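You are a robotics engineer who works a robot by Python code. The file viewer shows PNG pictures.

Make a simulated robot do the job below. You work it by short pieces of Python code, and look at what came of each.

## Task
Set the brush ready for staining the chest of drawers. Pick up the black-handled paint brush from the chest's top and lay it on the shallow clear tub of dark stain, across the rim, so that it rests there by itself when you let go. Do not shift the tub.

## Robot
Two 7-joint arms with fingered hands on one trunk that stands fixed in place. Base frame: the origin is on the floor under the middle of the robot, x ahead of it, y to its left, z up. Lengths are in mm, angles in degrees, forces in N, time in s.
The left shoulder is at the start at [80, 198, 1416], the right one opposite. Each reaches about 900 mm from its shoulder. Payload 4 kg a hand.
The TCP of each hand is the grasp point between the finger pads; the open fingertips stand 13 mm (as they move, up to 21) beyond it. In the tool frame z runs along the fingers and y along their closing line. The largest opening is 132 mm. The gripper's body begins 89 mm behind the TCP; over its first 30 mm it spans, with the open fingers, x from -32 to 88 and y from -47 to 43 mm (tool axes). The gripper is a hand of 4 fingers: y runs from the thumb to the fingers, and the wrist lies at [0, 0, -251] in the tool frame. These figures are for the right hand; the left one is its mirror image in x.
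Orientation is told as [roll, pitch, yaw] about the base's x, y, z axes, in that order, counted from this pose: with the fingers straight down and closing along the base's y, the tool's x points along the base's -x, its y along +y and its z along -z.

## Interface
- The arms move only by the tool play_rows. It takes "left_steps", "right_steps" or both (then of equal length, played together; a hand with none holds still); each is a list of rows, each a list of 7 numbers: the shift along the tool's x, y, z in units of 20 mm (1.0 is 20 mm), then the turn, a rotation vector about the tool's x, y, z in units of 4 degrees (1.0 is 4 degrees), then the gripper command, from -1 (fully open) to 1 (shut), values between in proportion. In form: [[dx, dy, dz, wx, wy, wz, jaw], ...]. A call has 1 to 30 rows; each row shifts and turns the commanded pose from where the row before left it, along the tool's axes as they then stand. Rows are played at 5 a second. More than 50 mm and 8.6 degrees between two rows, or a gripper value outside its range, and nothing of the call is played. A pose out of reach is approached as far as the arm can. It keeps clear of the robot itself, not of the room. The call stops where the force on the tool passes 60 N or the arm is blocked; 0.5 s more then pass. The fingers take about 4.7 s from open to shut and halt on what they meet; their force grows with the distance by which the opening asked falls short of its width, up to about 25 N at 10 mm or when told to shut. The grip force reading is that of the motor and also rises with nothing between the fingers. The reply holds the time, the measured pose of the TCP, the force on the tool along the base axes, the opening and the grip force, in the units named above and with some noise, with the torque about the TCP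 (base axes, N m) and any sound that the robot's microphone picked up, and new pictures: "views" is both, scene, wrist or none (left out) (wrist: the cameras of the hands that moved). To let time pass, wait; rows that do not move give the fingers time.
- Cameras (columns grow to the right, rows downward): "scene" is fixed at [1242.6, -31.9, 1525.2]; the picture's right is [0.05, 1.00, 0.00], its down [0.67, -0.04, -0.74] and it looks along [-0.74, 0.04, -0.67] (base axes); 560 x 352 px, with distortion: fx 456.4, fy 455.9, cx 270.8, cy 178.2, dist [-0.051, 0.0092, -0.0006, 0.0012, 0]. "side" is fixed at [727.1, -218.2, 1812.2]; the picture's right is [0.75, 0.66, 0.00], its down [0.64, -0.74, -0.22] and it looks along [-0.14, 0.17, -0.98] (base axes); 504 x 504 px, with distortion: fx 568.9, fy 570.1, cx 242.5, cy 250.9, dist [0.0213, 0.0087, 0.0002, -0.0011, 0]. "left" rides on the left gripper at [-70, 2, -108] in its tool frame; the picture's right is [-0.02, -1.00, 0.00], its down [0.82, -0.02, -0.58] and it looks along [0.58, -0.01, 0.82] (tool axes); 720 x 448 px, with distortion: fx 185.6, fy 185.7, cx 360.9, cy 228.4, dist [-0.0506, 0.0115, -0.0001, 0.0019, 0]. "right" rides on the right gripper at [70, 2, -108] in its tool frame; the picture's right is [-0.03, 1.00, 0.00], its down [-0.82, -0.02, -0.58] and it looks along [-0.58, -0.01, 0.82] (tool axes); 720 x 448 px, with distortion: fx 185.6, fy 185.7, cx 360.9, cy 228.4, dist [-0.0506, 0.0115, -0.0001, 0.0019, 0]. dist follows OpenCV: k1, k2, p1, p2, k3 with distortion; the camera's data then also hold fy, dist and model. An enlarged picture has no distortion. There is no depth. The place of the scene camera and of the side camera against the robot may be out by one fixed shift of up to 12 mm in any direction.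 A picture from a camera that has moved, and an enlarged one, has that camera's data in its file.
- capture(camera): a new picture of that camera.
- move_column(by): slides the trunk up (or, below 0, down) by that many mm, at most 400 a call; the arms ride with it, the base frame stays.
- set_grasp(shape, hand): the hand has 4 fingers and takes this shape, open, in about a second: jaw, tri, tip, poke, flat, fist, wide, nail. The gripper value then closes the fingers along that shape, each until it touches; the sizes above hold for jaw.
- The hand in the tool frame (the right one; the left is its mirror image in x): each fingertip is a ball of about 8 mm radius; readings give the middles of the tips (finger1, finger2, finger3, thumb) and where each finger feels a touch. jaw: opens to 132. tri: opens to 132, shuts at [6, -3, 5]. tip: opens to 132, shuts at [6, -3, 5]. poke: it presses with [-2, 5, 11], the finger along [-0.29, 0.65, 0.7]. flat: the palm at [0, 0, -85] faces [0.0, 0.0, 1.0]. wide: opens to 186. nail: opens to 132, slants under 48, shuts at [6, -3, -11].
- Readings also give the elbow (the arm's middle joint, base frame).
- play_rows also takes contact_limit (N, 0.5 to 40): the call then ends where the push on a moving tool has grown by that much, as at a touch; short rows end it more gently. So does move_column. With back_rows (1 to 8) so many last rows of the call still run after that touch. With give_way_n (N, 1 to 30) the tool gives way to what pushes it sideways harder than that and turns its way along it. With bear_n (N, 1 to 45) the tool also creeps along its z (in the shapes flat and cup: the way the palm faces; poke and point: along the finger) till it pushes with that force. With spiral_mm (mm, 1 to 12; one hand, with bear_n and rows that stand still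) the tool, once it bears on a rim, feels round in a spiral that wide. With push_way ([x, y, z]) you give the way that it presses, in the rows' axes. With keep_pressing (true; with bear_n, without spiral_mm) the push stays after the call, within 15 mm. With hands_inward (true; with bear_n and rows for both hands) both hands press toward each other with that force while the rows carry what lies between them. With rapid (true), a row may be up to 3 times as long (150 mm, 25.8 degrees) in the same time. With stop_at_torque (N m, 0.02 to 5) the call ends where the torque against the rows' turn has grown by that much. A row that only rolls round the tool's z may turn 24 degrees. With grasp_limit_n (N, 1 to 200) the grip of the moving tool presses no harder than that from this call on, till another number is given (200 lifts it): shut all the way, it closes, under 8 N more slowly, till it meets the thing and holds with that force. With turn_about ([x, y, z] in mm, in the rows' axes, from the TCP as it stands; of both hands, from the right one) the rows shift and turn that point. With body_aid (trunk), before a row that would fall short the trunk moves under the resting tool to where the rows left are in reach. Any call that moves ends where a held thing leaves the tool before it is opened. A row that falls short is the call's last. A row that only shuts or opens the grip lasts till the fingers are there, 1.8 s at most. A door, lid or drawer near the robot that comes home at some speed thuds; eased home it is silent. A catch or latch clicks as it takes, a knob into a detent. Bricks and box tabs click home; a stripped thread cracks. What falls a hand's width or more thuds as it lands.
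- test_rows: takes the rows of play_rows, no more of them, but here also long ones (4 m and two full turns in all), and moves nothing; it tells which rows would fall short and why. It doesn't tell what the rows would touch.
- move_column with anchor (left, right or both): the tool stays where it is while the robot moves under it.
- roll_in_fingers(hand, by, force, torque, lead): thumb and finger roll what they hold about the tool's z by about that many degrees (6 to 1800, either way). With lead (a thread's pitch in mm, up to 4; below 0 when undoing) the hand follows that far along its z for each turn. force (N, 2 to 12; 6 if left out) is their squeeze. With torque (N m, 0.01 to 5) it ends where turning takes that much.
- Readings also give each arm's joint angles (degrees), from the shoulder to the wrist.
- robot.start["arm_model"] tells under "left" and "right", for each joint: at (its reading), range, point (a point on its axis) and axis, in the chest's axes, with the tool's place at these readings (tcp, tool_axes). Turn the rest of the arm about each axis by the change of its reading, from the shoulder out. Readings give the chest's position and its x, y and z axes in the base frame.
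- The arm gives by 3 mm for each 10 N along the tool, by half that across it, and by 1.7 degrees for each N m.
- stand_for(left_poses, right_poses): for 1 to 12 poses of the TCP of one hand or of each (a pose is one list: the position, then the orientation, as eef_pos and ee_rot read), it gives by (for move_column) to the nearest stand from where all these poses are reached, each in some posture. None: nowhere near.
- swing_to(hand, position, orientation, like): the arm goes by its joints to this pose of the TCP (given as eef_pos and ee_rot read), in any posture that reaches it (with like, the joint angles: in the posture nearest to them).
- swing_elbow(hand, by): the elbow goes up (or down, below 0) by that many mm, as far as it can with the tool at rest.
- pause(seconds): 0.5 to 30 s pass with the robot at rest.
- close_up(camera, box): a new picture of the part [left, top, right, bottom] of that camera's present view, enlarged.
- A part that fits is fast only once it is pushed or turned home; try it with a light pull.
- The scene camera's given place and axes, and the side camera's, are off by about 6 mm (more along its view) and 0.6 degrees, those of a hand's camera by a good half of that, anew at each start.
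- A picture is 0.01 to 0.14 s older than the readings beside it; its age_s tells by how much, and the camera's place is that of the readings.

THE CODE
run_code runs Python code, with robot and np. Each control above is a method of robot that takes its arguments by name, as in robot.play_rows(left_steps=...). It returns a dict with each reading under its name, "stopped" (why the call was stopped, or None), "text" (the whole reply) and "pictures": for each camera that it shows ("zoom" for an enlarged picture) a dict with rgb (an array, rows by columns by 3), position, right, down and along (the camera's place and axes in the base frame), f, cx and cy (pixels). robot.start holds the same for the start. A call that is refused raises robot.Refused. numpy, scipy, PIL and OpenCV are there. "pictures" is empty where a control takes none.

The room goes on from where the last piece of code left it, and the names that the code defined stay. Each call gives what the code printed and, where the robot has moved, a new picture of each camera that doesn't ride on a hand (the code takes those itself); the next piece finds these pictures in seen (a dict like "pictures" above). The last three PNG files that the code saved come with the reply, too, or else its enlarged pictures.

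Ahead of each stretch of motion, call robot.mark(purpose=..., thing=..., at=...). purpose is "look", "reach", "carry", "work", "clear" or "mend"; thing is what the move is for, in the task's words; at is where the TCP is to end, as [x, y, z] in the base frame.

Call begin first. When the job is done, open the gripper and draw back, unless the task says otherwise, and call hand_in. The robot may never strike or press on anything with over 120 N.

Request:
begin()

```text
The code runs in /workdir/runs/start0.
t: 0.0
left_eef_pos: [638.8, 170.5, 1075.0]
left_ee_rot: [0.0, 0.0, 0.0]
left_ft_force: [-0.3, -0.2, 0.3]
left_torque: [-0.01, -0.04, -0.02]
left_grip_width: 132.2
left_finger_force: 0.0
left_shape: jaw
left_fingertips: [[-18.8, 74.2, 5.2], [16.6, 73.7, 5.3], [17.8, -74.4, 4.5], [-18.1, -74.5, 5.4]]
left_joint angles: [-2.8, 30.1, 47.0, 31.1, 52.7, -138.3, 145.4]
left_elbow: [337.4, 186.2, 1269.6]
right_eef_pos: [347.0, -175.9, 1074.4]
right_ee_rot: [0.0, -0.1, -0.1]
right_ft_force: [0.6, -0.9, 0.5]
right_torque: [-0.01, -0.02, -0.01]
right_grip_width: 131.8
right_finger_force: 0.1
right_shape: jaw
right_fingertips: [[17.6, 74.4, 5.2], [-17.9, 73.5, 5.5], [-18.2, -73.8, 4.8], [18.6, -74.2, 4.9]]
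right_joint angles: [-4.7, -60.6, 95.1, 83.7, 105.8, 163.9, 20.5]
right_elbow: [60.7, -198.5, 1213.7]
trunk travel left (down, up): [-825.0, 15.0]
chest position: [3.0, 0.5, 1415.1]
chest axes: [[1.0, -0.0002, -0.0021], [0.0002, 1.0, 0.0001], [0.0021, -0.0001, 1.0]]
at 0 s; pictures: scene, side
```

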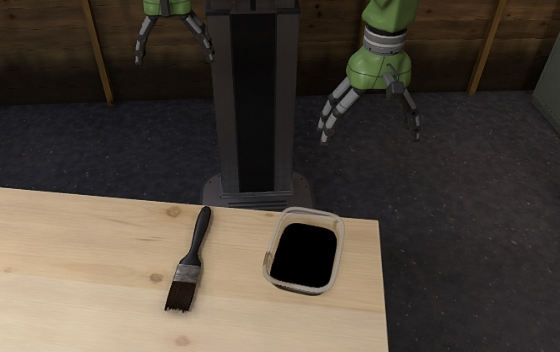

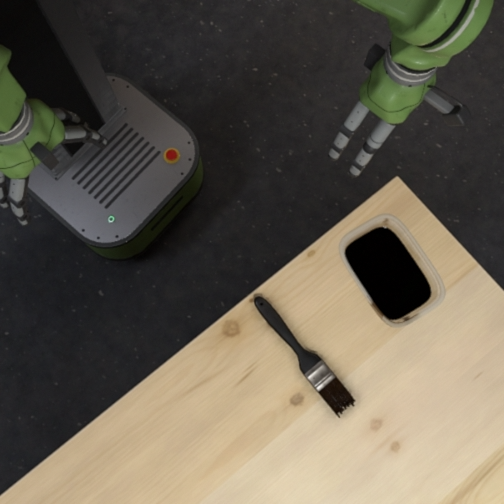

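```python
from PIL import Image
print(robot.start.keys())
for k,v in robot.start['pictures'].items():
    print(k,{a:b for a,b in v.items() if a!='rgb'})
print(robot.start['arm_model'])
Z={}
Z['sc_b']=robot.close_up(camera='scene',box=[130,195,250,325])['pictures']['zoom']
Z['sc_t']=robot.close_up(camera='scene',box=[245,195,365,305])['pictures']['zoom']
Z['si_b']=robot.close_up(camera='side',box=[235,285,375,425])['pictures']['zoom']
Z['si_t']=robot.close_up(camera='side',box=[325,200,460,335])['pictures']['zoom']
for k,v in Z.items():
    print(k,v['rgb'].shape,{a:b for a,b in v.items() if a!='rgb'})
    Image.fromarray(v['rgb']).save(k+'.png')
```

```text
dict_keys(['stopped', 'text', 't', 'left_eef_pos', 'left_ee_rot', 'left_ft_force', 'left_torque', 'left_grip_width', 'left_finger_force', 'left_shape', 'left_fingertips', 'left_joint angles', 'left_elbow', 'right_eef_pos', 'right_ee_rot', 'right_ft_force', 'right_torque', 'right_grip_width', 'right_finger_force', 'right_shape', 'right_fingertips', 'right_joint angles', 'right_elbow', 'trunk travel left (down, up)', 'chest position', 'chest axes', 'pictures', 'arm_model'])
scene {'position': array([1242.6,  -31.9, 1525.2]), 'right': array([0.0519, 0.9987, 0.    ]), 'down': array([ 0.6727, -0.035 , -0.7391]), 'along': array([-0.7381,  0.0384, -0.6736]), 'f': 456.4, 'cx': 270.8, 'cy': 178.2, 'fy': 455.9, 'dist': array([-0.051 ,  0.0092, -0.0006,  0.0012,  0.    ]), 'model': 'radial', 'age_s': 0.122}
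right {'position': array([ 276.8, -174. , 1184.5]), 'right': array([0.0271, 0.9997, 0.001 ]), 'down': array([ 0.8148, -0.0227,  0.5793]), 'along': array([ 0.5791, -0.015 , -0.815 ]), 'f': 185.6, 'cx': 360.9, 'cy': 228.4, 'fy': 185.7, 'dist': array([-0.0506,  0.0115, -0.0001,  0.0019,  0.    ]), 'model': 'radial', 'age_s': 0.103}
left {'position': array([ 709.2,  172.2, 1184.5]), 'right': array([ 2.410e-02, -9.997e-01,  6.000e-04]), 'down': array([-0.8155, -0.0193,  0.5784]), 'along': array([-0.5782, -0.0145, -0.8157]), 'f': 185.6, 'cx': 360.9, 'cy': 228.4, 'fy': 185.7, 'dist': array([-0.0506,  0.0115, -0.0001,  0.0019,  0.    ]), 'model': 'radial', 'age_s': 0.127}
side {'position': array([ 727.1, -218.2, 1812.2]), 'right': array([0.754 , 0.6568, 0.    ]), 'down': array([ 0.6406, -0.7354, -0.2207]), 'along': array([-0.145 ,  0.1664, -0.9753]), 'f': 568.9, 'cx': 242.5, 'cy': 250.9, 'fy': 570.1, 'dist': array([ 0.0213,  0.0087,  0.0002, -0.0011,  0.    ]), 'model': 'radial', 'age_s': 0.123}
{'left': {'at': [-2.75, 30.07, 46.98, 31.06, 52.69, -138.3, 145.44], 'range': [[-107.0, 107.0], [-66.0, 124.0], [-26.0, 95.0], [2.0, 147.0], [-164.0, 164.0], [-164.0, 164.0], [-172.0, 172.0]], 'point': [[76.8, 197.6, 100.3], [77.0, 197.6, 0.3], [161.4, 193.6, -144.9], [332.9, 185.3, -147.0], [436.8, 180.3, -150.7], [633.6, 170.9, -85.7], [633.9, 170.9, -155.7]], 'axis': [[-0.0021, 0.0001, 1.0], [-0.048, -0.9988, 0.0], [-0.048, -0.9988, 0.0], [-0.048, -0.9988, 0.0], [-0.9486, 0.0456, -0.313], [-0.715, -0.4911, 0.4975], [-0.0035, -0.0003, 1.0]], 'slides': [False, False, False, False, False, False, False], 'tcp': [634.5, 170.9, -337.1], 'tool_axes': [[-1.0, 0.0004, -0.0035], [0.0004, 1.0, 0.0003], [0.0035, 0.0003, -1.0]]}, 'right': {'at': [-4.66, -60.58, 95.09, 83.71, 105.82, 163.87, 20.5],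 'range': [[-107.0, 107.0], [-66.0, 124.0], [-26.0, 95.0], [2.0, 147.0], [-164.0, 164.0], [-164.0, 164.0], [-172.0, 172.0]], 'point': [[76.8, -197.4, 100.4], [77.0, -197.5, 0.3], [-68.6, -209.3, -82.5], [56.1, -199.2, -200.2], [158.8, -190.8, -185.5], [340.8, -176.0, -87.0], [341.1, -175.9, -157.0]], 'axis': [[0.0021, -0.0001, -1.0], [0.0813, -0.9967, 0.0002], [0.0813, -0.9967, 0.0002], [0.0813, -0.9967, 0.0002], [0.8772, 0.0717, 0.4748], [0.8138, 0.3031, -0.4958], [0.0053, 0.0002, -1.0]], 'slides': [False, False, False, False, False, False, False], 'tcp': [342.1, -175.9, -338.4], 'tool_axes': [[-1.0, 0.0003, -0.0053], [0.0003, 1.0, 0.0002], [0.0053, 0.0002, -1.0]]}}
sc_b (350, 560, 3) {'position': array([1242.6,  -31.9, 1525.2]), 'right': array([0.0519, 0.9987, 0.    ]), 'down': array([ 0.6727, -0.035 , -0.7391]), 'along': array([-0.7381,  0.0384, -0.6736]), 'f': 1211.6, 'cx': 496.7, 'cy': -44.8, 'age_s': 0.122}
sc_t (350, 560, 3) {'position': array([1242.6,  -31.9, 1525.2]), 'right': array([0.0519, 0.9987, 0.    ]), 'down': array([ 0.6727, -0.035 , -0.7391]), 'along': array([-0.7381,  0.0384, -0.6736]), 'f': 1440.8, 'cx': 171.4, 'cy': -53.2, 'age_s': 0.122}
si_b (504, 504, 3) {'position': array([ 727.1, -218.2, 1812.2]), 'right': array([0.754 , 0.6568, 0.    ]), 'down': array([ 0.6406, -0.7354, -0.2207]), 'along': array([-0.145 ,  0.1664, -0.9753]), 'f': 2050.0, 'cx': 26.9, 'cy': -121.7, 'age_s': 0.123}
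si_t (504, 504, 3) {'position': array([ 727.1, -218.2, 1812.2]), 'right': array([0.754 , 0.6568, 0.    ]), 'down': array([ 0.6406, -0.7354, -0.2207]), 'along': array([-0.145 ,  0.1664, -0.9753]), 'f': 2129.6, 'cx': -308.7, 'cy': 190.0, 'age_s': 0.123}
at 0 s; pictures: sc_t.png, si_b.png, si_t.png
```

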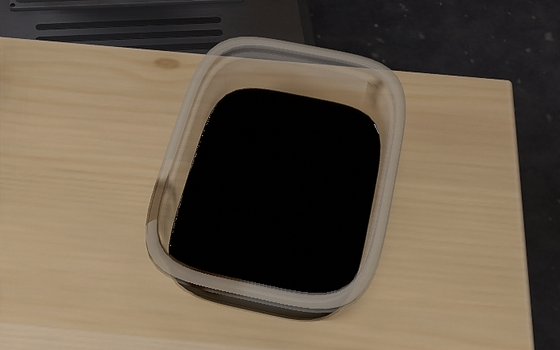

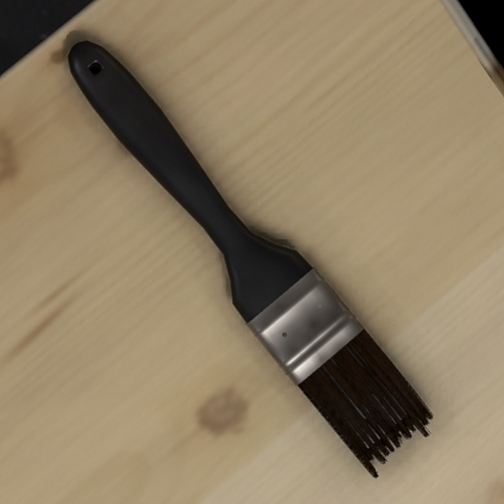

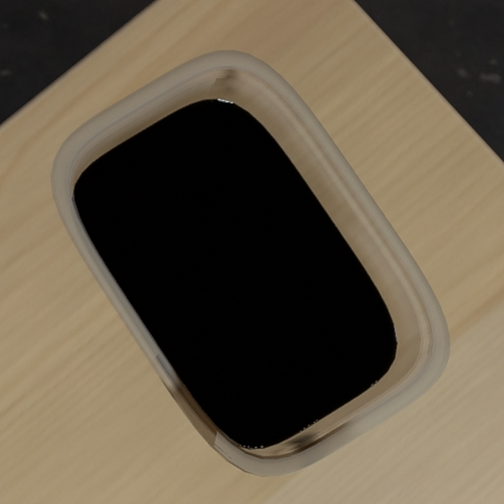

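View /workdir/runs/start0/sc_b.png

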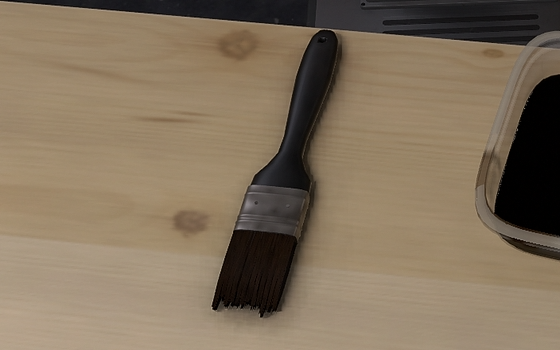

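```python
for c in ('left','right'):
    p=robot.capture(camera=c)['pictures'][c]
    Z[c+'0']=p
    Image.fromarray(p['rgb']).resize((1440,896),Image.LANCZOS).save(c+'0.png')
```

```text
at 0 s; pictures: left0.png, right0.png
```

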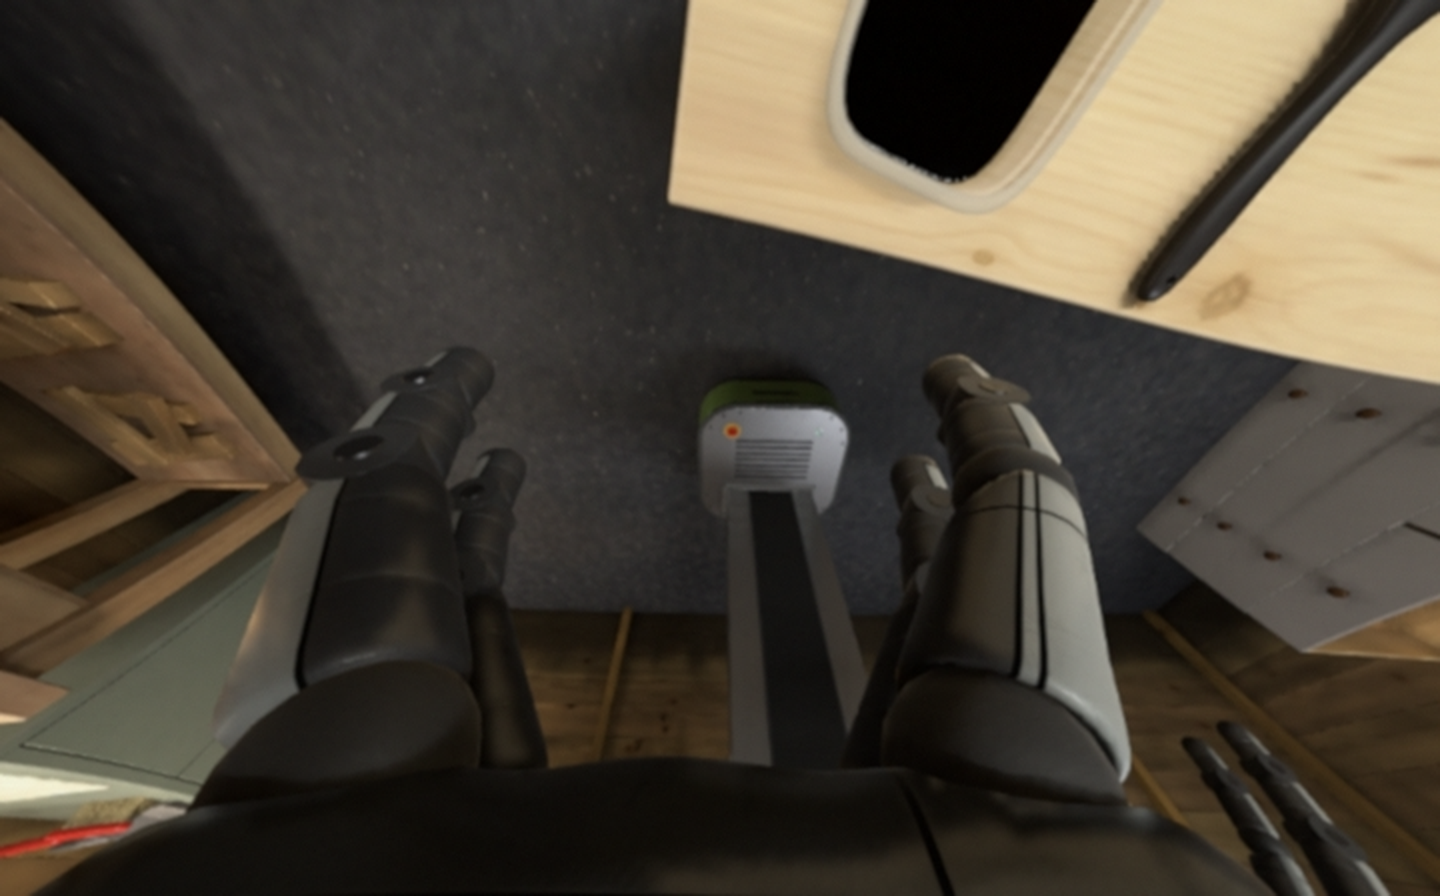

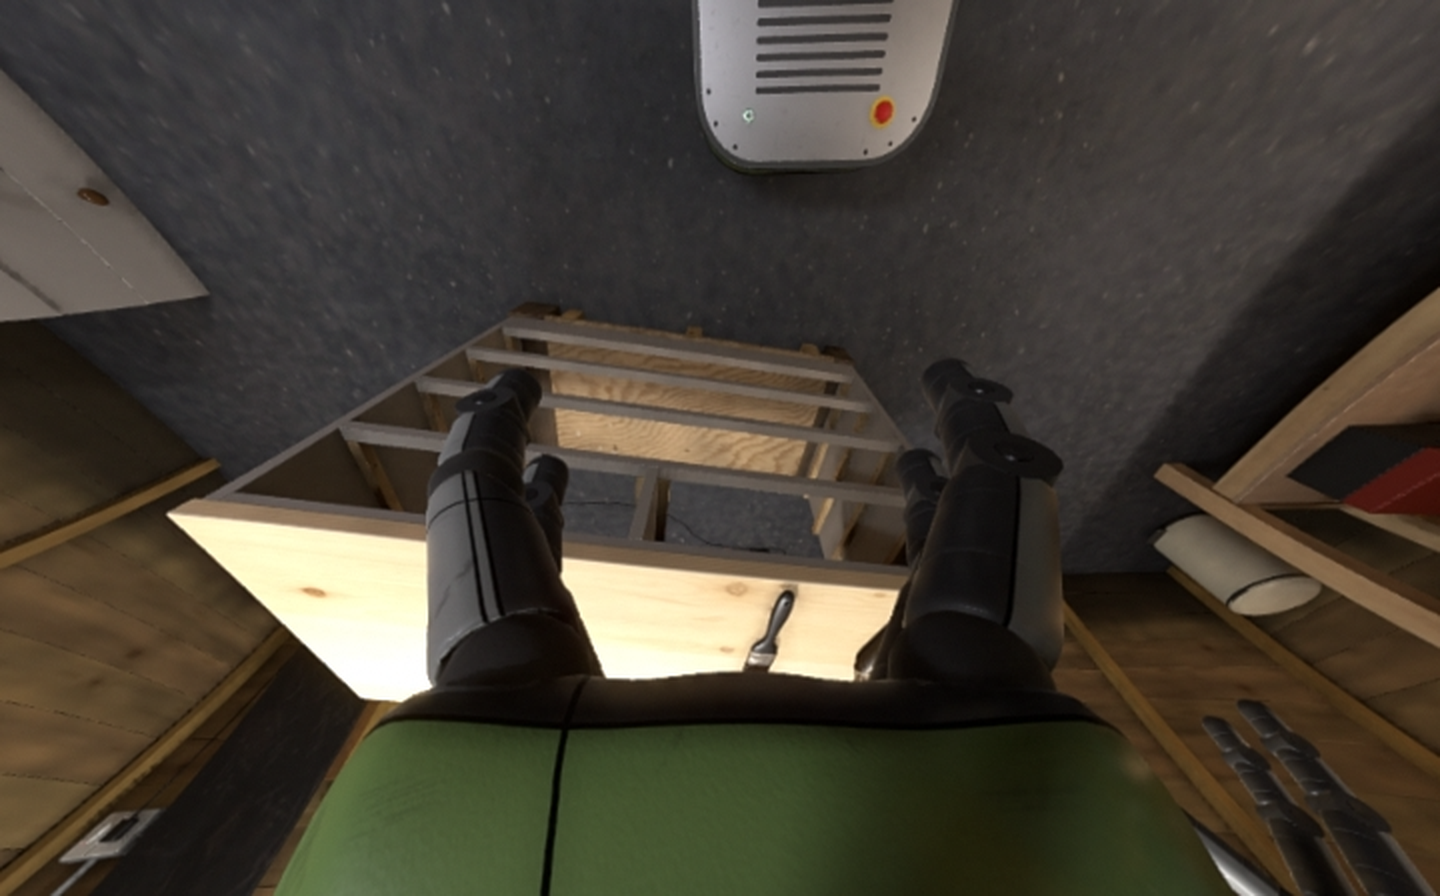

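```python
import cv2
def ray(p,u,v):
    fy=p.get('fy',p['f'])
    if 'dist' in p and p['dist'] is not None:
        K=np.array([[p['f'],0,p['cx']],[0,fy,p['cy']],[0,0,1.]])
        x,y=cv2.undistortPointsIter(np.array([[[u,v]]],float),K,np.array(p['dist'],float),None,None,(3,100,1e-9))[0,0]
    else:
        x,y=(u-p['cx'])/p['f'],(v-p['cy'])/fy
    d=p['right']*x+p['down']*y+p['along']
    return np.array(p['position'],float),d/np.linalg.norm(d)
def tri(*rs):
    A=np.zeros((3,3));b=np.zeros(3)
    for o,d in rs:
        M=np.eye(3)-np.outer(d,d);A+=M;b+=M@o
    X=np.linalg.solve(A,b)
    return X.round(1),[round(float(np.linalg.norm(np.cross(X-o,d))),1) for o,d in rs]
def onz(p,u,v,z):
    o,d=ray(p,u,v);return o+d*(z-o[2])/d[2]
def proj(p,X):
    X=np.atleast_2d(X)-p['position']
    c=np.stack([X@p['right'],X@p['down'],X@p['along']],1)
    K=np.array([[p['f'],0,p['cx']],[0,p.get('fy',p['f']),p['cy']],[0,0,1.]])
    return cv2.projectPoints(c.astype(float),np.zeros(3),np.zeros(3),K,np.array(p.get('dist',np.zeros(5)),float))[0][:,0]
S=robot.start['pictures']
h=lambda u:(u+.5)/2-.5
print('hole',tri(ray(Z['sc_b'],322.5,41),ray(Z['si_b'],95,67)), tri(ray(Z['sc_b'],322.5,41),ray(Z['si_b'],95,67),ray(Z['left0'],h(1172),h(281)),ray(Z['right0'],h(787),h(600))))
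print('knot',tri(ray(Z['sc_b'],190,222),ray(Z['si_b'],223,411)))
print('rivet',tri(ray(Z['sc_b'],256,203),ray(Z['si_b'],285,334)))
print('ferr',tri(ray(Z['sc_b'],248,185),ray(Z['si_b'],248,322)),tri(ray(Z['sc_b'],307,191),ray(Z['si_b'],313,269)))
print('ferr2',tri(ray(Z['sc_b'],234,229),ray(Z['si_b'],298,384)),tri(ray(Z['sc_b'],297,236),ray(Z['si_b'],363,329)))
print('corner',tri(ray(Z['sc_t'],511.5,80),ray(S['side'],397,176.5)),tri(ray(Z['sc_t'],511.5,80),ray(S['side'],397,176.5),ray(Z['left0'],h(669),h(202))))
print('knot2',tri(ray(Z['sc_b'],237,44),ray(S['side'],231.5,328)),tri(ray(Z['left0'],h(1228),h(294)),ray(Z['right0'],h(737),h(590))),tri(ray(Z['sc_b'],237,44),ray(S['side'],231.5,328),ray(Z['left0'],h(1228),h(294)),ray(Z['right0'],h(737),h(590))))
print('knot3',tri(ray(Z['sc_t'],167,63),ray(S['side'],311,253.5)),tri(ray(Z['sc_t'],167,63),ray(S['side'],311,253.5),ray(Z['left0'],h(983),h(258))))
```

```text
hole (array([ 674.5, -115.8,  935.9]), [3.8, 3.8]) (array([ 673.1, -114.1,  931.3]), [5.9, 2.5, 5.9, 8.5])
knot (array([ 808.6, -188.4,  924.9]), [3.1, 3.1])
rivet (array([ 806.8, -148. ,  938.3]), [3.0, 3.0])
ferr (array([ 792.3, -154.3,  936.7]), [3.1, 3.1]) (array([ 798.7, -119.3,  936.8]), [2.6, 2.6])
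ferr2 (array([ 823.8, -159.6,  937.1]), [2.6, 2.6]) (array([ 829.9, -123.8,  935.9]), [1.9, 1.9])
corner (array([705.1, 190.4, 926.1]), [3.4, 3.4]) (array([705. , 195.9, 922.7]), [7.8, 0.4, 8.1])
knot2 (array([ 664.2, -174.6,  925.6]), [4.5, 4.5]) (array([ 666.3, -170. ,  919.8]), [5.9, 5.9]) (array([ 664.1, -172.7,  921.3]), [7.0, 3.1, 5.5, 7.6])
knot3 (array([681.3,  -1.9, 925.3]), [3.6, 3.6]) (array([681.3,  -0. , 921. ]), [5.4, 3.0, 3.8])
at 0 s; pictures: none, as the robot has not moved
```

```python
from scipy.spatial.transform import Rotation as Rot
R0=np.diag([-1.,1,-1])
def Rof(rpy): return Rot.from_euler('xyz',rpy,degrees=True).as_matrix()@R0
def tips(r,hand):
    return np.array(r[hand+'_eef_pos'])+np.array(r[hand+'_fingertips'])@Rof(r[hand+'_ee_rot']).T
st=robot.start
Z['sc_L']=robot.close_up(camera='scene',box=[305,80,435,160])['pictures']['zoom']
Z['sc_R']=robot.close_up(camera='scene',box=[120,5,230,75])['pictures']['zoom']
Z['si_L']=robot.close_up(camera='side',box=[315,95,405,185])['pictures']['zoom']
Z['si_R']=robot.close_up(camera='side',box=[0,100,130,230])['pictures']['zoom']
def show(p,pts=None,s=2,gam=1.0):
    im=(255*(p['rgb']/255.)**gam).astype(np.uint8)
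    im=cv2.resize(im,None,fx=s,fy=s,interpolation=cv2.INTER_CUBIC)
    if pts is not None:
        for X,(u,v) in zip(pts,proj(p,pts)):
            d=(X-p['position'])@p['along']
            c=(int(round((u+.5)*s-.5)),int(round((v+.5)*s-.5)))
            cv2.circle(im,c,int(8*p['f']/d*s),(255,0,0),1)
            print(c,end=' ')
        print()
    return im
a=show(Z['sc_L'],tips(st,'left'),gam=.6);b=show(Z['sc_R'],tips(st,'right'),gam=.6)
Image.fromarray(np.vstack([a,b])).save('a.png')
a=show(Z['si_L'],tips(st,'left'),gam=.6);b=show(Z['si_R'],tips(st,'right'),gam=.6)
Image.fromarray(a).save('b.png');Image.fromarray(b).save('c.png')
```

```text
(987, 504) (932, 397) (192, 413) (218, 527) 
(972, 462) (962, 540) (269, 554) (293, 474) 
(1167, 4) (943, -159) (207, 651) (432, 834) 
(647, 194) (785, 319) (194, 913) (46, 781)
at 0 s; pictures: a.png, b.png, c.png
```

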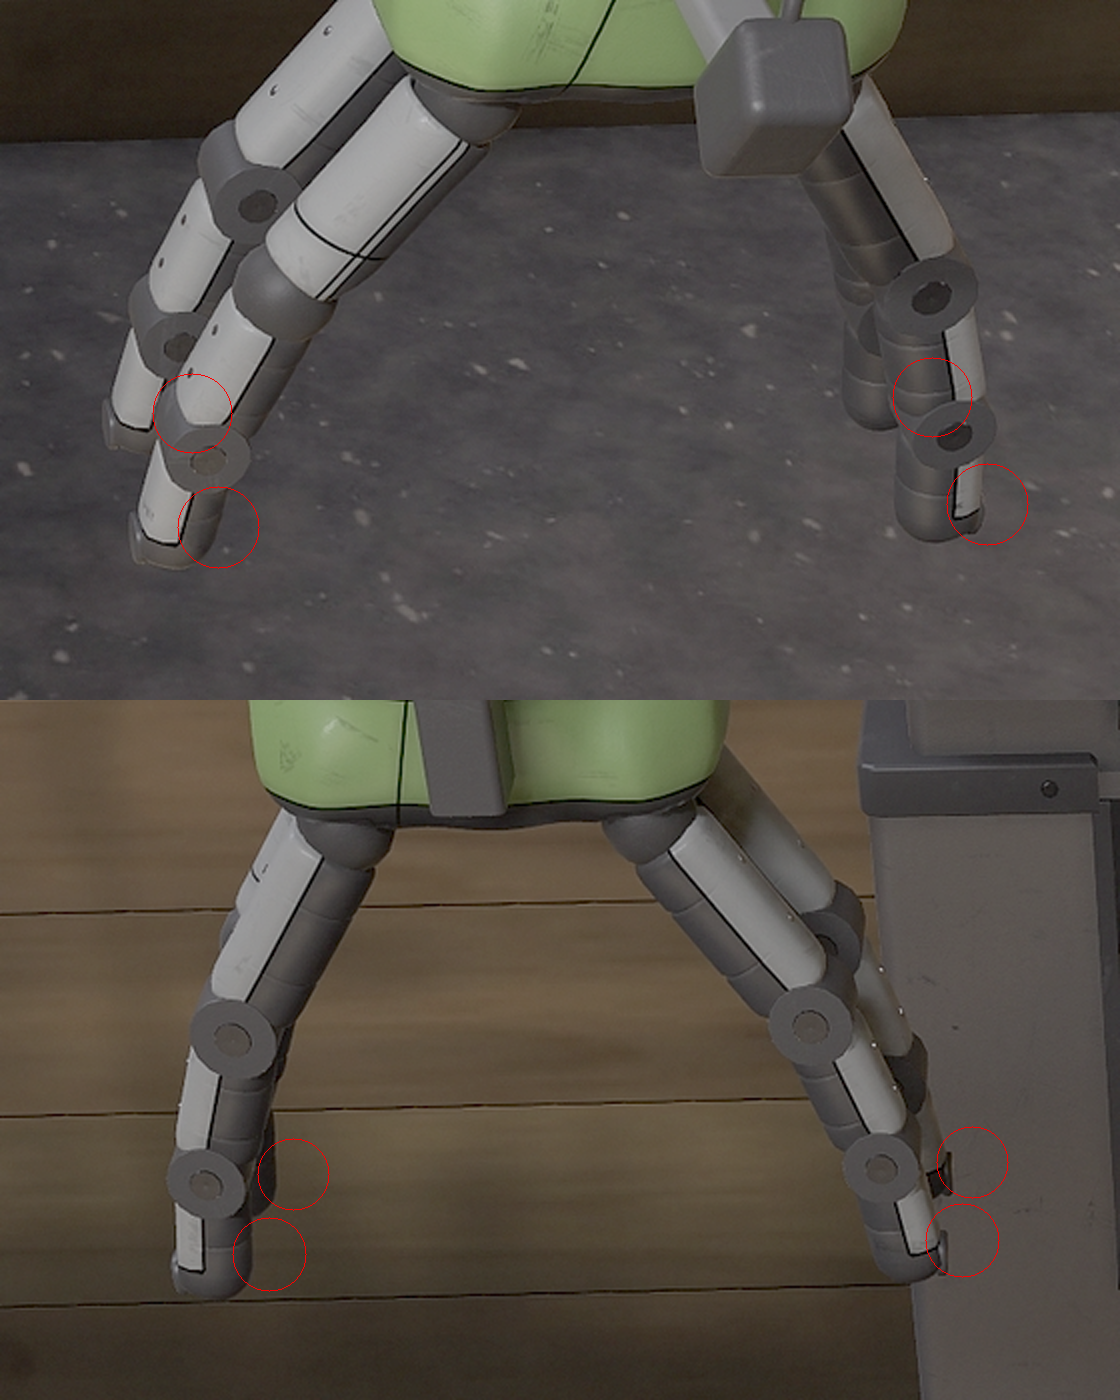

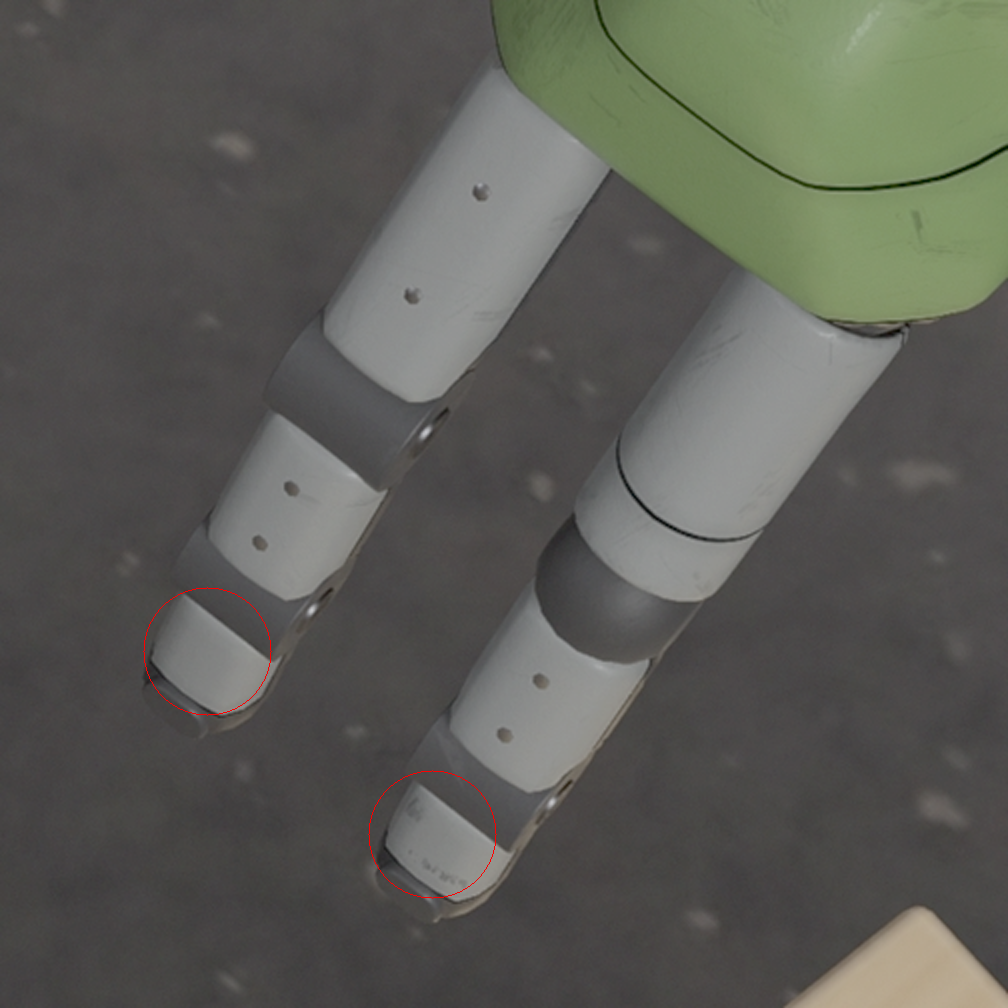

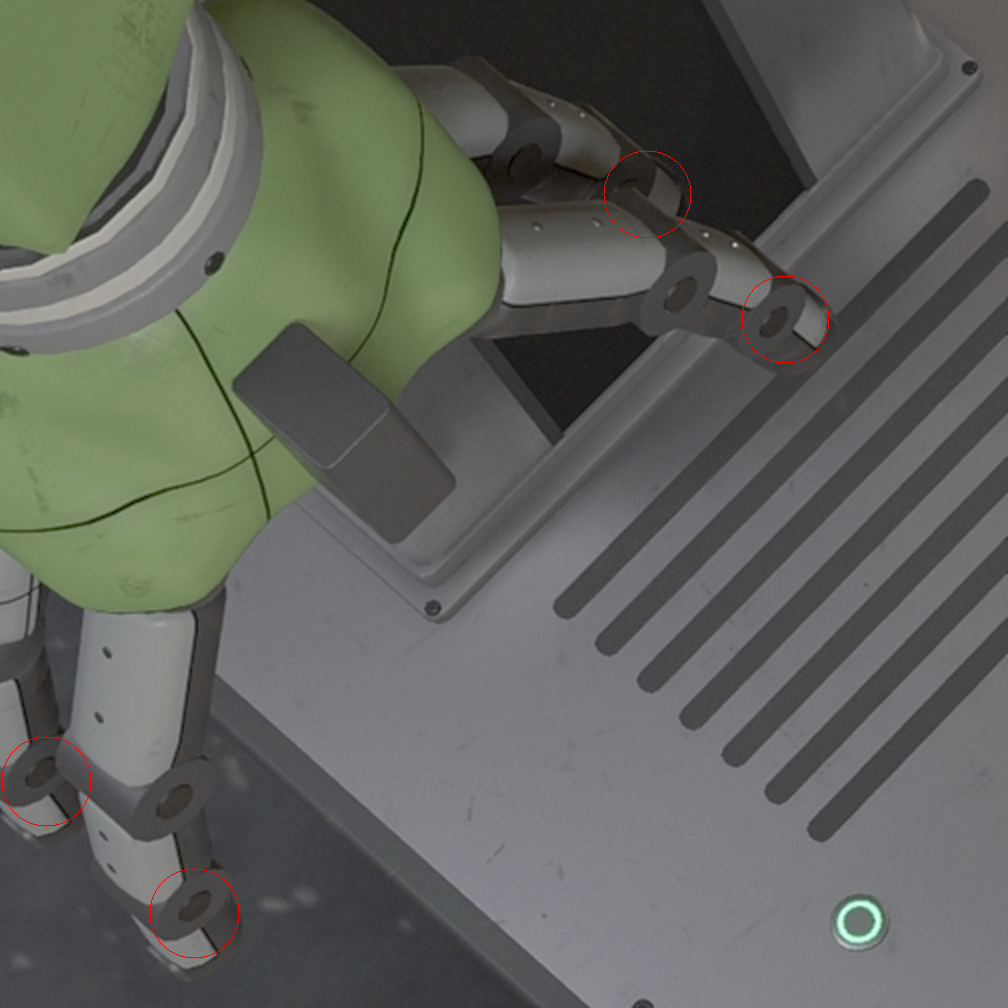

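```python
Z['L_h']=robot.close_up(camera='left',box=[460,40,660,180])['pictures']['zoom']
Z['L_t']=robot.close_up(camera='left',box=[320,0,600,150])['pictures']['zoom']
Z['R_h']=robot.close_up(camera='right',box=[335,270,455,345])['pictures']['zoom']
Z['R_base']=robot.close_up(camera='right',box=[335,0,490,95])['pictures']['zoom']
Z['L_base']=robot.close_up(camera='left',box=[326,185,446,260])['pictures']['zoom']
Z['si_base']=robot.close_up(camera='side',box=[50,100,215,265])['pictures']['zoom']
Z['si_e']=robot.close_up(camera='side',box=[205,160,415,370])['pictures']['zoom']
for k in Z: print(k,Z[k]['rgb'].shape)
Image.fromarray(np.vstack([np.hstack([Z['L_h']['rgb'],Z['L_t']['rgb']]),np.hstack([Z['R_h']['rgb'],Z['R_base']['rgb']]),np.hstack([Z['L_base']['rgb'],Z['L_base']['rgb']*0])])).save('a.png')
Image.fromarray(show(Z['si_base'])).save('b.png')
Image.fromarray(show(Z['si_e'])).save('c.png')
```

```text
sc_b (350, 560, 3)
sc_t (350, 560, 3)
si_b (504, 504, 3)
si_t (504, 504, 3)
left0 (448, 720, 3)
right0 (448, 720, 3)
sc_L (350, 560, 3)
sc_R (350, 560, 3)
si_L (504, 504, 3)
si_R (504, 504, 3)
L_h (450, 720, 3)
L_t (450, 720, 3)
R_h (450, 720, 3)
R_base (450, 720, 3)
L_base (450, 720, 3)
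si_base (504, 504, 3)
si_e (504, 504, 3)
at 0 s; pictures: a.png, b.png, c.png
```

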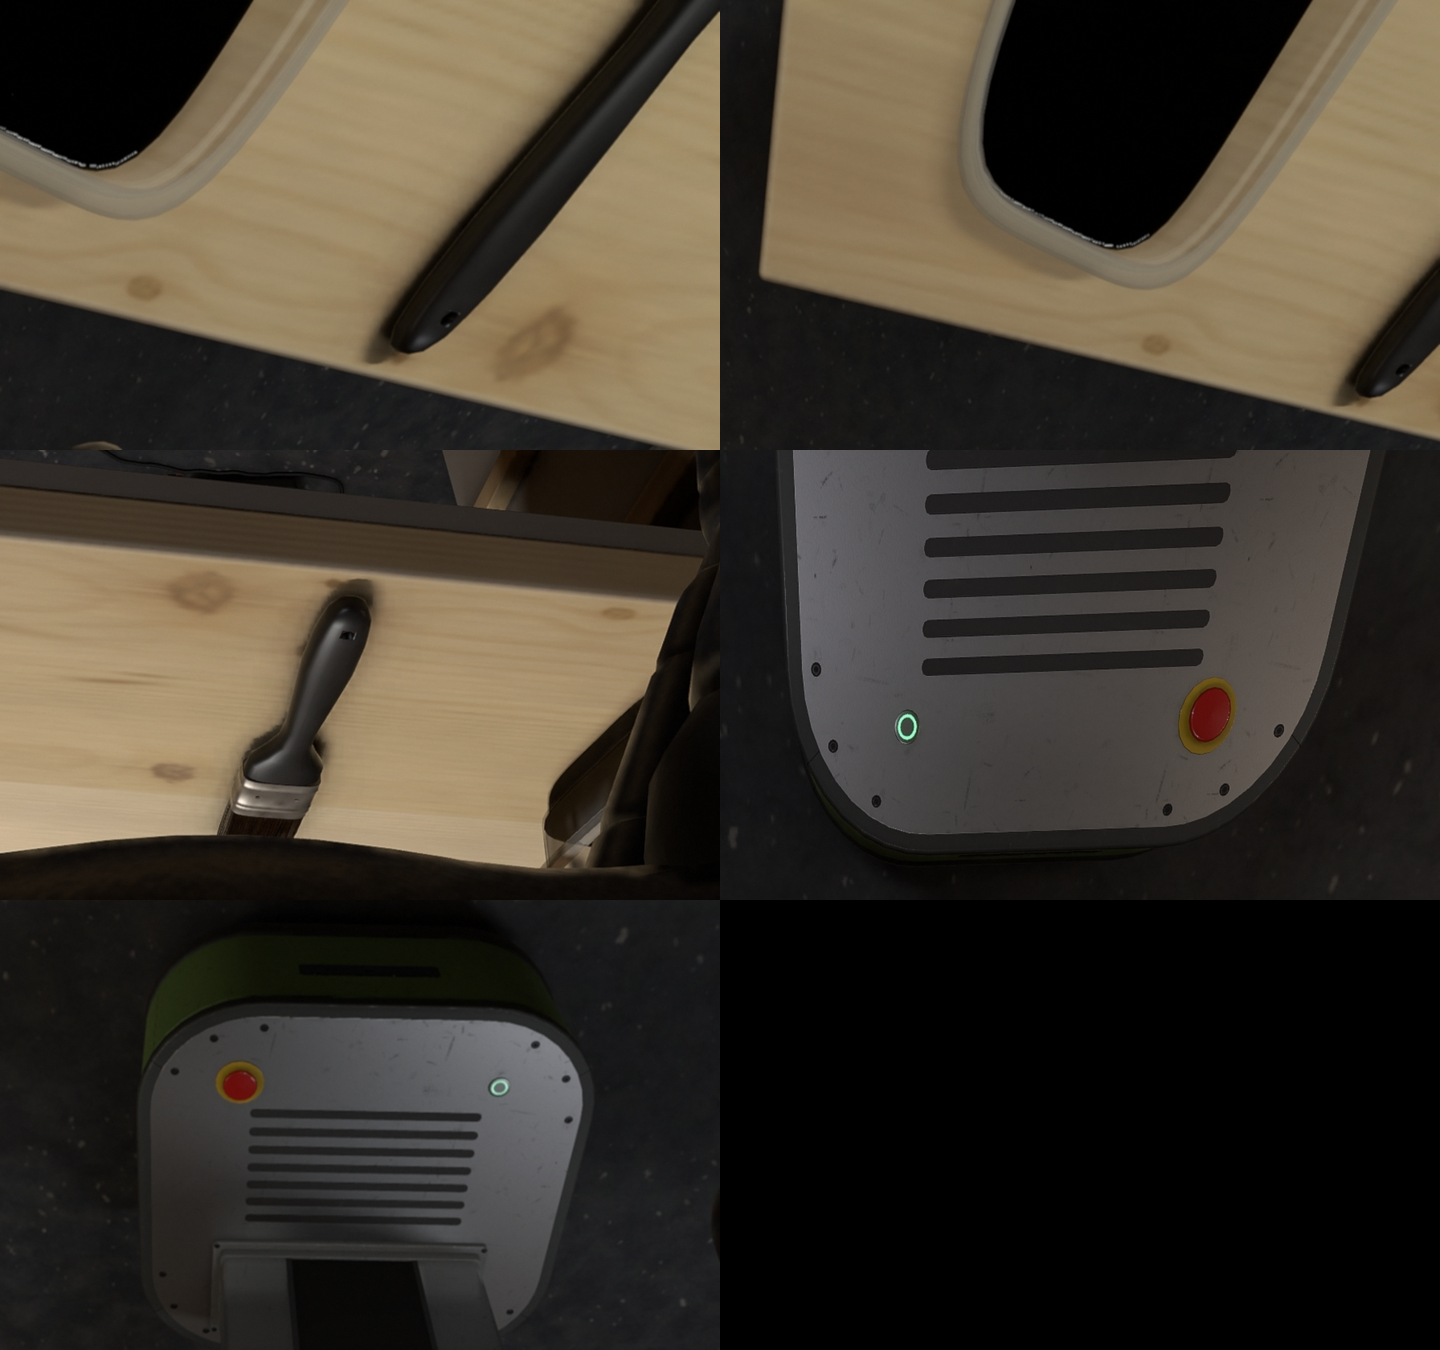

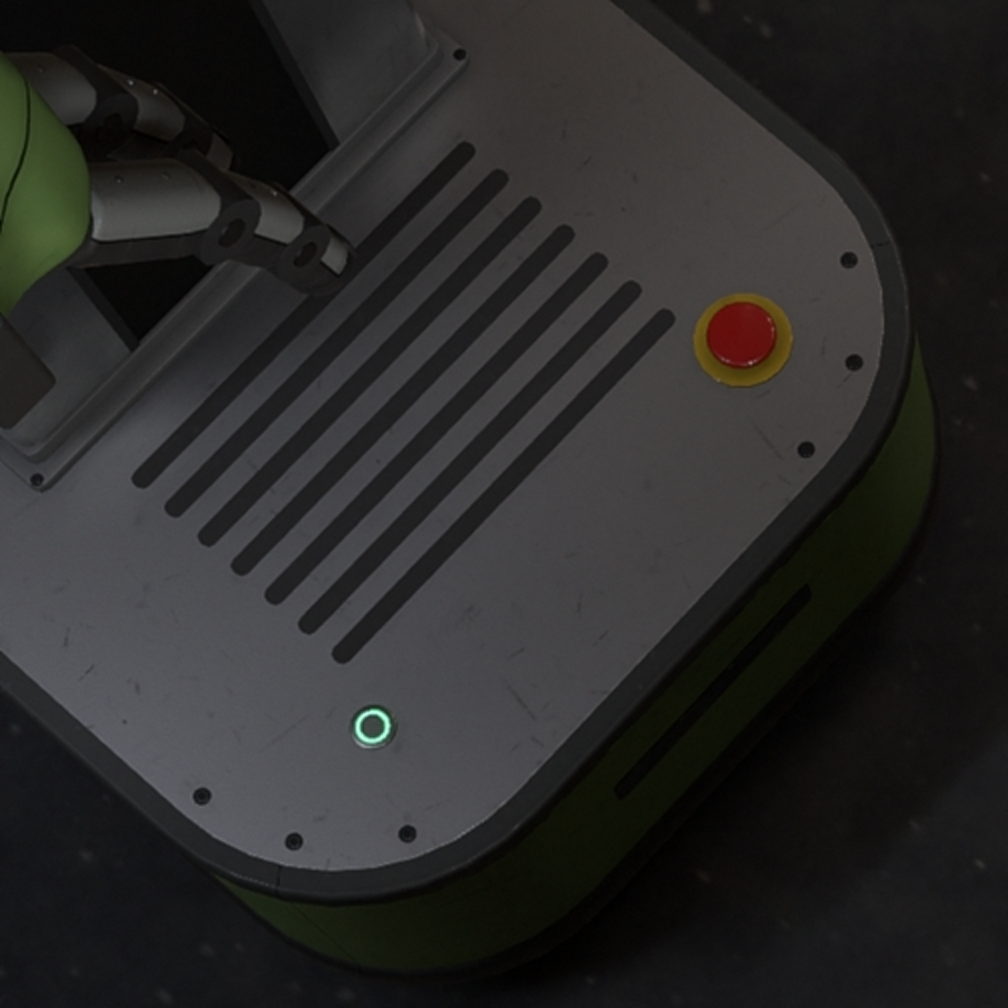

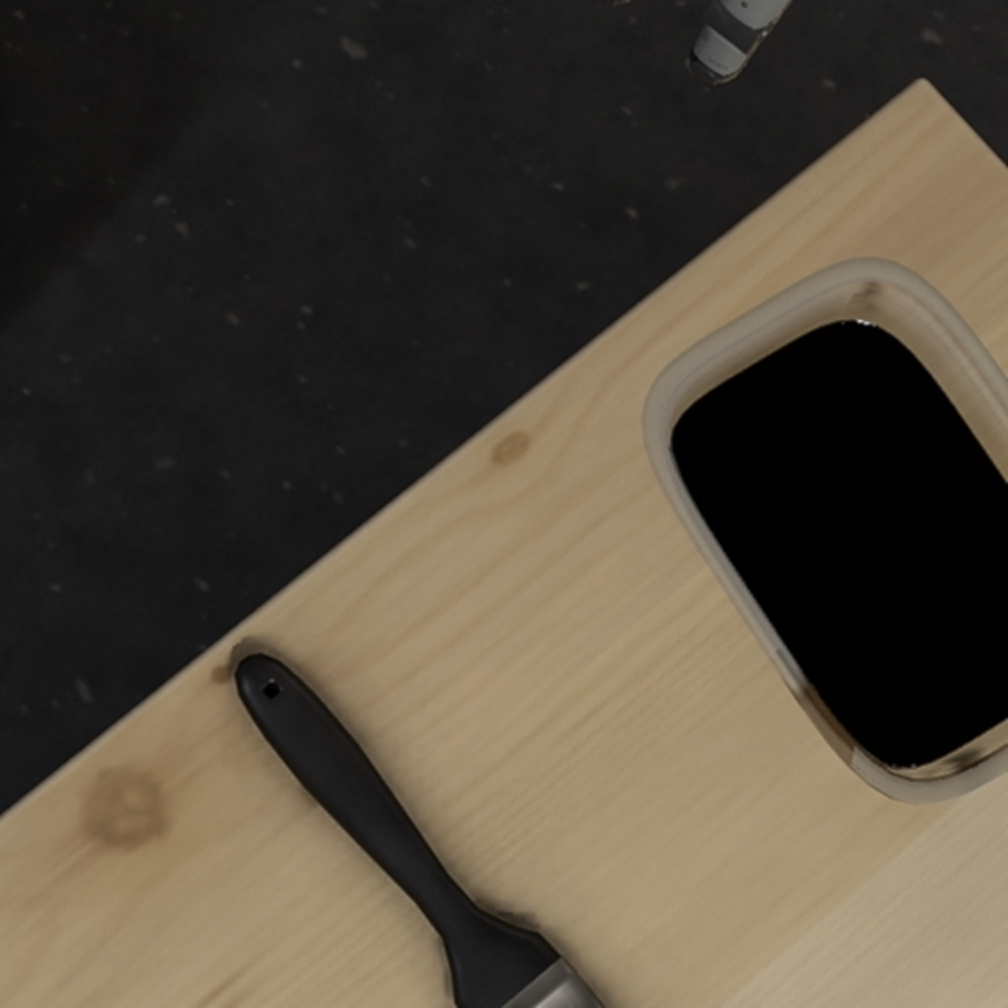

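```python
from scipy.optimize import least_squares
def camof(k):
    return 'scene' if k.startswith('sc') else 'side' if k.startswith('si') else 'left' if k[0] in 'Ll' else 'right'
CAMS=['scene','side','left','right']
def corr(p,c):
    # c: 6 vector in the camera's own axes (shift mm, turn deg)
    M=np.stack([p['right'],p['down'],p['along']],1)
    q=dict(p);q['position']=p['position']+M@c[:3]
    M2=M@Rot.from_rotvec(np.radians(c[3:])).as_matrix()
    q['right'],q['down'],q['along']=M2.T
    return q
H=lambda u,v:(h(u),h(v))
tl,tr=tips(st,'left'),tips(st,'right')
known=[('sc_L',H(935,504),tl[0]),('sc_L',H(880,394),tl[1]),('sc_L',H(144,417),tl[2]),('sc_L',H(172,531),tl[3]),
('sc_R',H(907,550),tr[1]),('sc_R',H(216,566),tr[2]),
('si_L',H(212,670),tl[2]),('si_L',H(445,855),tl[3]),('si_R',H(785,332),tr[1]),('si_R',H(197,928),tr[2]),('si_R',H(48,797),tr[3])]
obs={
'hole':[('sc_b',(322.5,41)),('si_b',(95,67)),('L_h',(449.5,319)),('R_h',(347,635.5-450))],
'knot':[('sc_b',(190,222)),('si_b',(223,411)),('R_h',(173,772-450))],
'knot2':[('sc_b',(237,44)),('si_e',H(124,808)),('L_h',(537,343)),('R_h',(201,592-450))],
'knot3':[('sc_t',(167,63)),('si_e',H(510,448)),('L_h',(144,288)),('R_h',(618,613-450))],
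'corner':[('sc_t',(512,79.5)),('si_e',H(922,76)),('L_t',(759-720,277))],
'rivet':[('sc_b',(256,203)),('si_b',(285,334)),('R_h',(254,797-450))],
'f1':[('sc_b',(248,185)),('si_b',(248,322))],'f2':[('sc_b',(307,191)),('si_b',(313,269))],
'f3':[('sc_b',(234,229)),('si_b',(298,384))],'f4':[('sc_b',(297,236)),('si_b',(363,329))],
'green':[('si_base',H(372,725.5)),('R_base',(907-720,726-450)),('L_base',(499.5,1087-900))],
's1':[('si_base',H(202,796)),('R_base',(816-720,668.5-450)),('L_base',(568.5,1119.5-900))],
's2':[('si_base',H(293.5,841)),('R_base',(833-720,746-450)),('L_base',(566,1078.5-900))],
's3':[('si_base',H(407,833)),('R_base',(876.5-720,801-450)),('L_base',(535,1044.5-900))],
's4':[('si_base',H(806,449.5)),('R_base',(1167-720,809-450)),('L_base',(264,1027.5-900))],
's5':[('si_base',H(854,362)),('R_base',(1224.5-720,789.5-450)),('L_base',(213.5,1038-900))],
's6':[('si_base',H(849,260)),('R_base',(1279-720,730.5-450)),('L_base',(174.5,1071-900))],
}
def solve(obs,known,flat=('knot','knot2','knot3','corner'),extra=None):
    names=list(obs)
    def local(k,uv):
        p=Z[k];o,d=ray(p,*uv);M=np.stack([p['right'],p['down'],p['along']],1);return (CAMS.index(camof(k)),o,M,np.linalg.solve(M,d))
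    LO={n:[local(k,uv) for k,uv in obs[n]] for n in names}
    LK=[(local(k,uv),X) for k,uv,X in known]
    X0=np.array([tri(*[ray(Z[k],*uv) for k,uv in obs[n]])[0] for n in names])
    def f(x):
        C=x[:24].reshape(4,6);X=dict(zip(names,x[24:].reshape(-1,3)))
        Rs=Rot.from_rotvec(np.radians(C[:,3:])).as_matrix()
        def e(l,P):
            i,o,M,d=l
            return np.cross(P-o-M@C[i,:3],M@Rs[i]@d)
        r=[e(l,P)/1.0 for l,P in LK]
        for n in names: r+=[e(l,X[n])/0.7 for l in LO[n]]
        r+=[C[0]/[8,8,10,.6,.6,.6],C[1]/[8,8,10,.6,.6,.6],C[2]/[3,3,4,.4,.4,.4],C[3]/[3,3,4,.4,.4,.4]]
        zz=np.array([X[n][2] for n in flat]);r.append((zz-zz.mean())/.4)
        for a,b in (('s1','s6'),('s2','s5'),('s3','s4')):
            r.append((X[a]-X[b]*[1,-1,1])/1.5)
        if extra: r+=extra(X)
        return np.concatenate(r)
    s=least_squares(f,np.r_[np.zeros(24),X0.ravel()])
    sd=np.sqrt(np.diag(np.linalg.inv(s.jac.T@s.jac)))
    print('cost',s.cost,'max',abs(s.fun).max())
    C=dict(zip(CAMS,s.x[:24].reshape(4,6)));X=dict(zip(names,s.x[24:].reshape(-1,3)))
    for c in C: print(c,C[c].round(2))
    for n,d in zip(names,sd[24:].reshape(-1,3)): print(n,X[n].round(1),d.round(1))
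    return C,X
C,X=solve(obs,known)
def P(k): return corr(Z[k],C[camof(k)])
```

```text
cost 633.4933801843109 max 18.181773863981032
scene [11.74 18.06 11.64  1.43  0.18 -0.66]
side [ 6.13 23.65 10.07  2.07 -0.37 -1.01]
left [ 2.01  6.21 10.45 -1.01 -0.54 -1.8 ]
right [-17.46   1.16   1.09   0.45   2.65  -0.44]
hole [ 668.2 -103.8  930.5] [0.9 0.7 1.2]
knot [ 802.  -173.3  916.6] [1.  0.8 1.2]
knot2 [ 657.7 -162.6  917.1] [0.9 0.7 1.2]
knot3 [672.3  11.5 918.1] [0.9 0.7 1.2]
corner [691.  207.1 917.3] [1.1 0.8 1.2]
rivet [ 800.1 -134.1  928.6] [1.  0.8 1.4]
f1 [ 785.6 -140.5  927.2] [1.  0.8 1.8]
f2 [ 791.6 -105.5  927.2] [1.  0.8 1.8]
f3 [ 817.1 -145.4  927. ] [1.  0.9 1.9]
f4 [ 822.7 -109.6  925.8] [1.1 0.9 1.8]
green [ 138.1 -111.8  276.7] [3.2 0.7 5. ]
s1 [ 108.8 -187.4  281.1] [3.2 0.9 4.9]
s2 [ 153.3 -172.9  278.3] [3.1 0.9 4.8]
s3 [ 185.9 -135.2  274.6] [3.1 0.8 4.7]
s4 [188.8 121.  273.1] [3.1 0.8 4.7]
s5 [173.8 167.5 273.4] [3.2 0.9 4.8]
s6 [136.1 201.5 276.2] [3.3 1.  4.9]
at 0 s; pictures: none, as the robot has not moved
```

```python
def solve(obs,known,flat=('knot','knot2','knot3','corner'),extra=None,verbose=True):
    names=list(obs)
    def local(k,uv):
        p=Z[k];o,d=ray(p,*uv);M=np.stack([p['right'],p['down'],p['along']],1);return (CAMS.index(camof(k)),o,M,np.linalg.solve(M,d))
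    LO={n:[local(k,uv) for k,uv in obs[n]] for n in names}
    LK=[(local(k,uv),X) for k,uv,X in known]
    X0=np.array([tri(*[ray(Z[k],*uv) for k,uv in obs[n]])[0] for n in names])
    def f(x):
        C=x[:24].reshape(4,6);X=dict(zip(names,x[24:].reshape(-1,3)))
        Rs=Rot.from_rotvec(np.radians(C[:,3:])).as_matrix()
        def e(l,P):
            i,o,M,d=l
            return np.cross(P-o-M@C[i,:3],M@Rs[i]@d)
        r=[e(l,P)/1.0 for l,P in LK]
        for n in names: r+=[e(l,X[n])/0.7 for l in LO[n]]
        r+=[C[0]/[8,8,10,.6,.6,.6],C[1]/[8,8,10,.6,.6,.6],C[2]/[3,3,4,.4,.4,.4],C[3]/[3,3,4,.4,.4,.4]]
        zz=np.array([X[n][2] for n in flat]);r.append((zz-zz.mean())/.4)
        zz=np.array([X['s%d'%i][2] for i in range(1,7)]);r.append((zz-zz.mean())/1.)
        if extra: r+=extra(X)
        return np.concatenate(r)
    s=least_squares(f,np.r_[np.zeros(24),X0.ravel()])
    sd=np.sqrt(np.diag(np.linalg.inv(s.jac.T@s.jac)))
    print('cost',s.cost,'max',abs(s.fun).max())
    C=dict(zip(CAMS,s.x[:24].reshape(4,6)));X=dict(zip(names,s.x[24:].reshape(-1,3)))
    for c in C: print(c,C[c].round(2))
    for n,d in zip(names,sd[24:].reshape(-1,3)): print(n,X[n].round(1),d.round(1))
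    return C,X
C,X=solve(obs,known)
Z['R_f']=robot.close_up(camera='right',box=[220,150,520,290])['pictures']['zoom']
Z['L_f']=robot.close_up(camera='left',box=[200,150,520,290])['pictures']['zoom']
Image.fromarray(show(P('R_f'),tr,gam=.6)).save('a.png')
Image.fromarray(show(P('L_f'),tl,gam=.6)).save('b.png')
```

```text
cost 15.893797845916414 max 2.822272276566527
scene [ 0.43  3.95 -0.54  0.34  0.63  0.17]
side [ 2.68 -0.17  1.23  0.16 -0.23  0.04]
left [ 4.24  1.35 11.29  0.22 -0.26  0.11]
right [-2.21  0.03 -1.42 -0.22 -0.13 -0.22]
hole [ 671.  -110.5  933.2] [0.9 0.7 1.2]
knot [ 805.2 -183.7  920.4] [1.  0.9 1.3]
knot2 [ 659.7 -169.7  920.4] [0.9 0.7 1.2]
knot3 [677.5   4.7 920.3] [0.9 0.7 1.2]
corner [701.  199.4 920.3] [1.1 0.9 1.2]
rivet [ 803.5 -143.8  933.5] [1.  0.9 1.5]
f1 [ 788.9 -149.7  932.3] [1.  0.9 1.8]
f2 [ 795.5 -114.5  932.2] [1.  0.9 1.8]
f3 [ 820.6 -155.2  932.6] [1.  0.9 1.9]
f4 [ 826.8 -119.2  931.3] [1.  0.9 1.9]
green [ 145.4 -125.7  251.9] [3.2 2.3 5.1]
s1 [ 108.5 -201.6  250.5] [3.3 2.5 4.9]
s2 [ 156.  -189.2  250.7] [3.2 2.4 4.8]
s3 [ 193.  -152.   250.7] [3.1 2.3 4.8]
s4 [205.4 107.4 250.3] [3.2 2.3 4.8]
s5 [193.2 155.1 250.6] [3.2 2.4 4.8]
s6 [156.1 192.1 250.5] [3.4 2.5 4.8]
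(1206, 314) (1130, 509) (266, 527) (187, 329) 
(171, 298) (256, 503) (1151, 527) (1231, 323)
at 0 s; pictures: a.png, b.png
```

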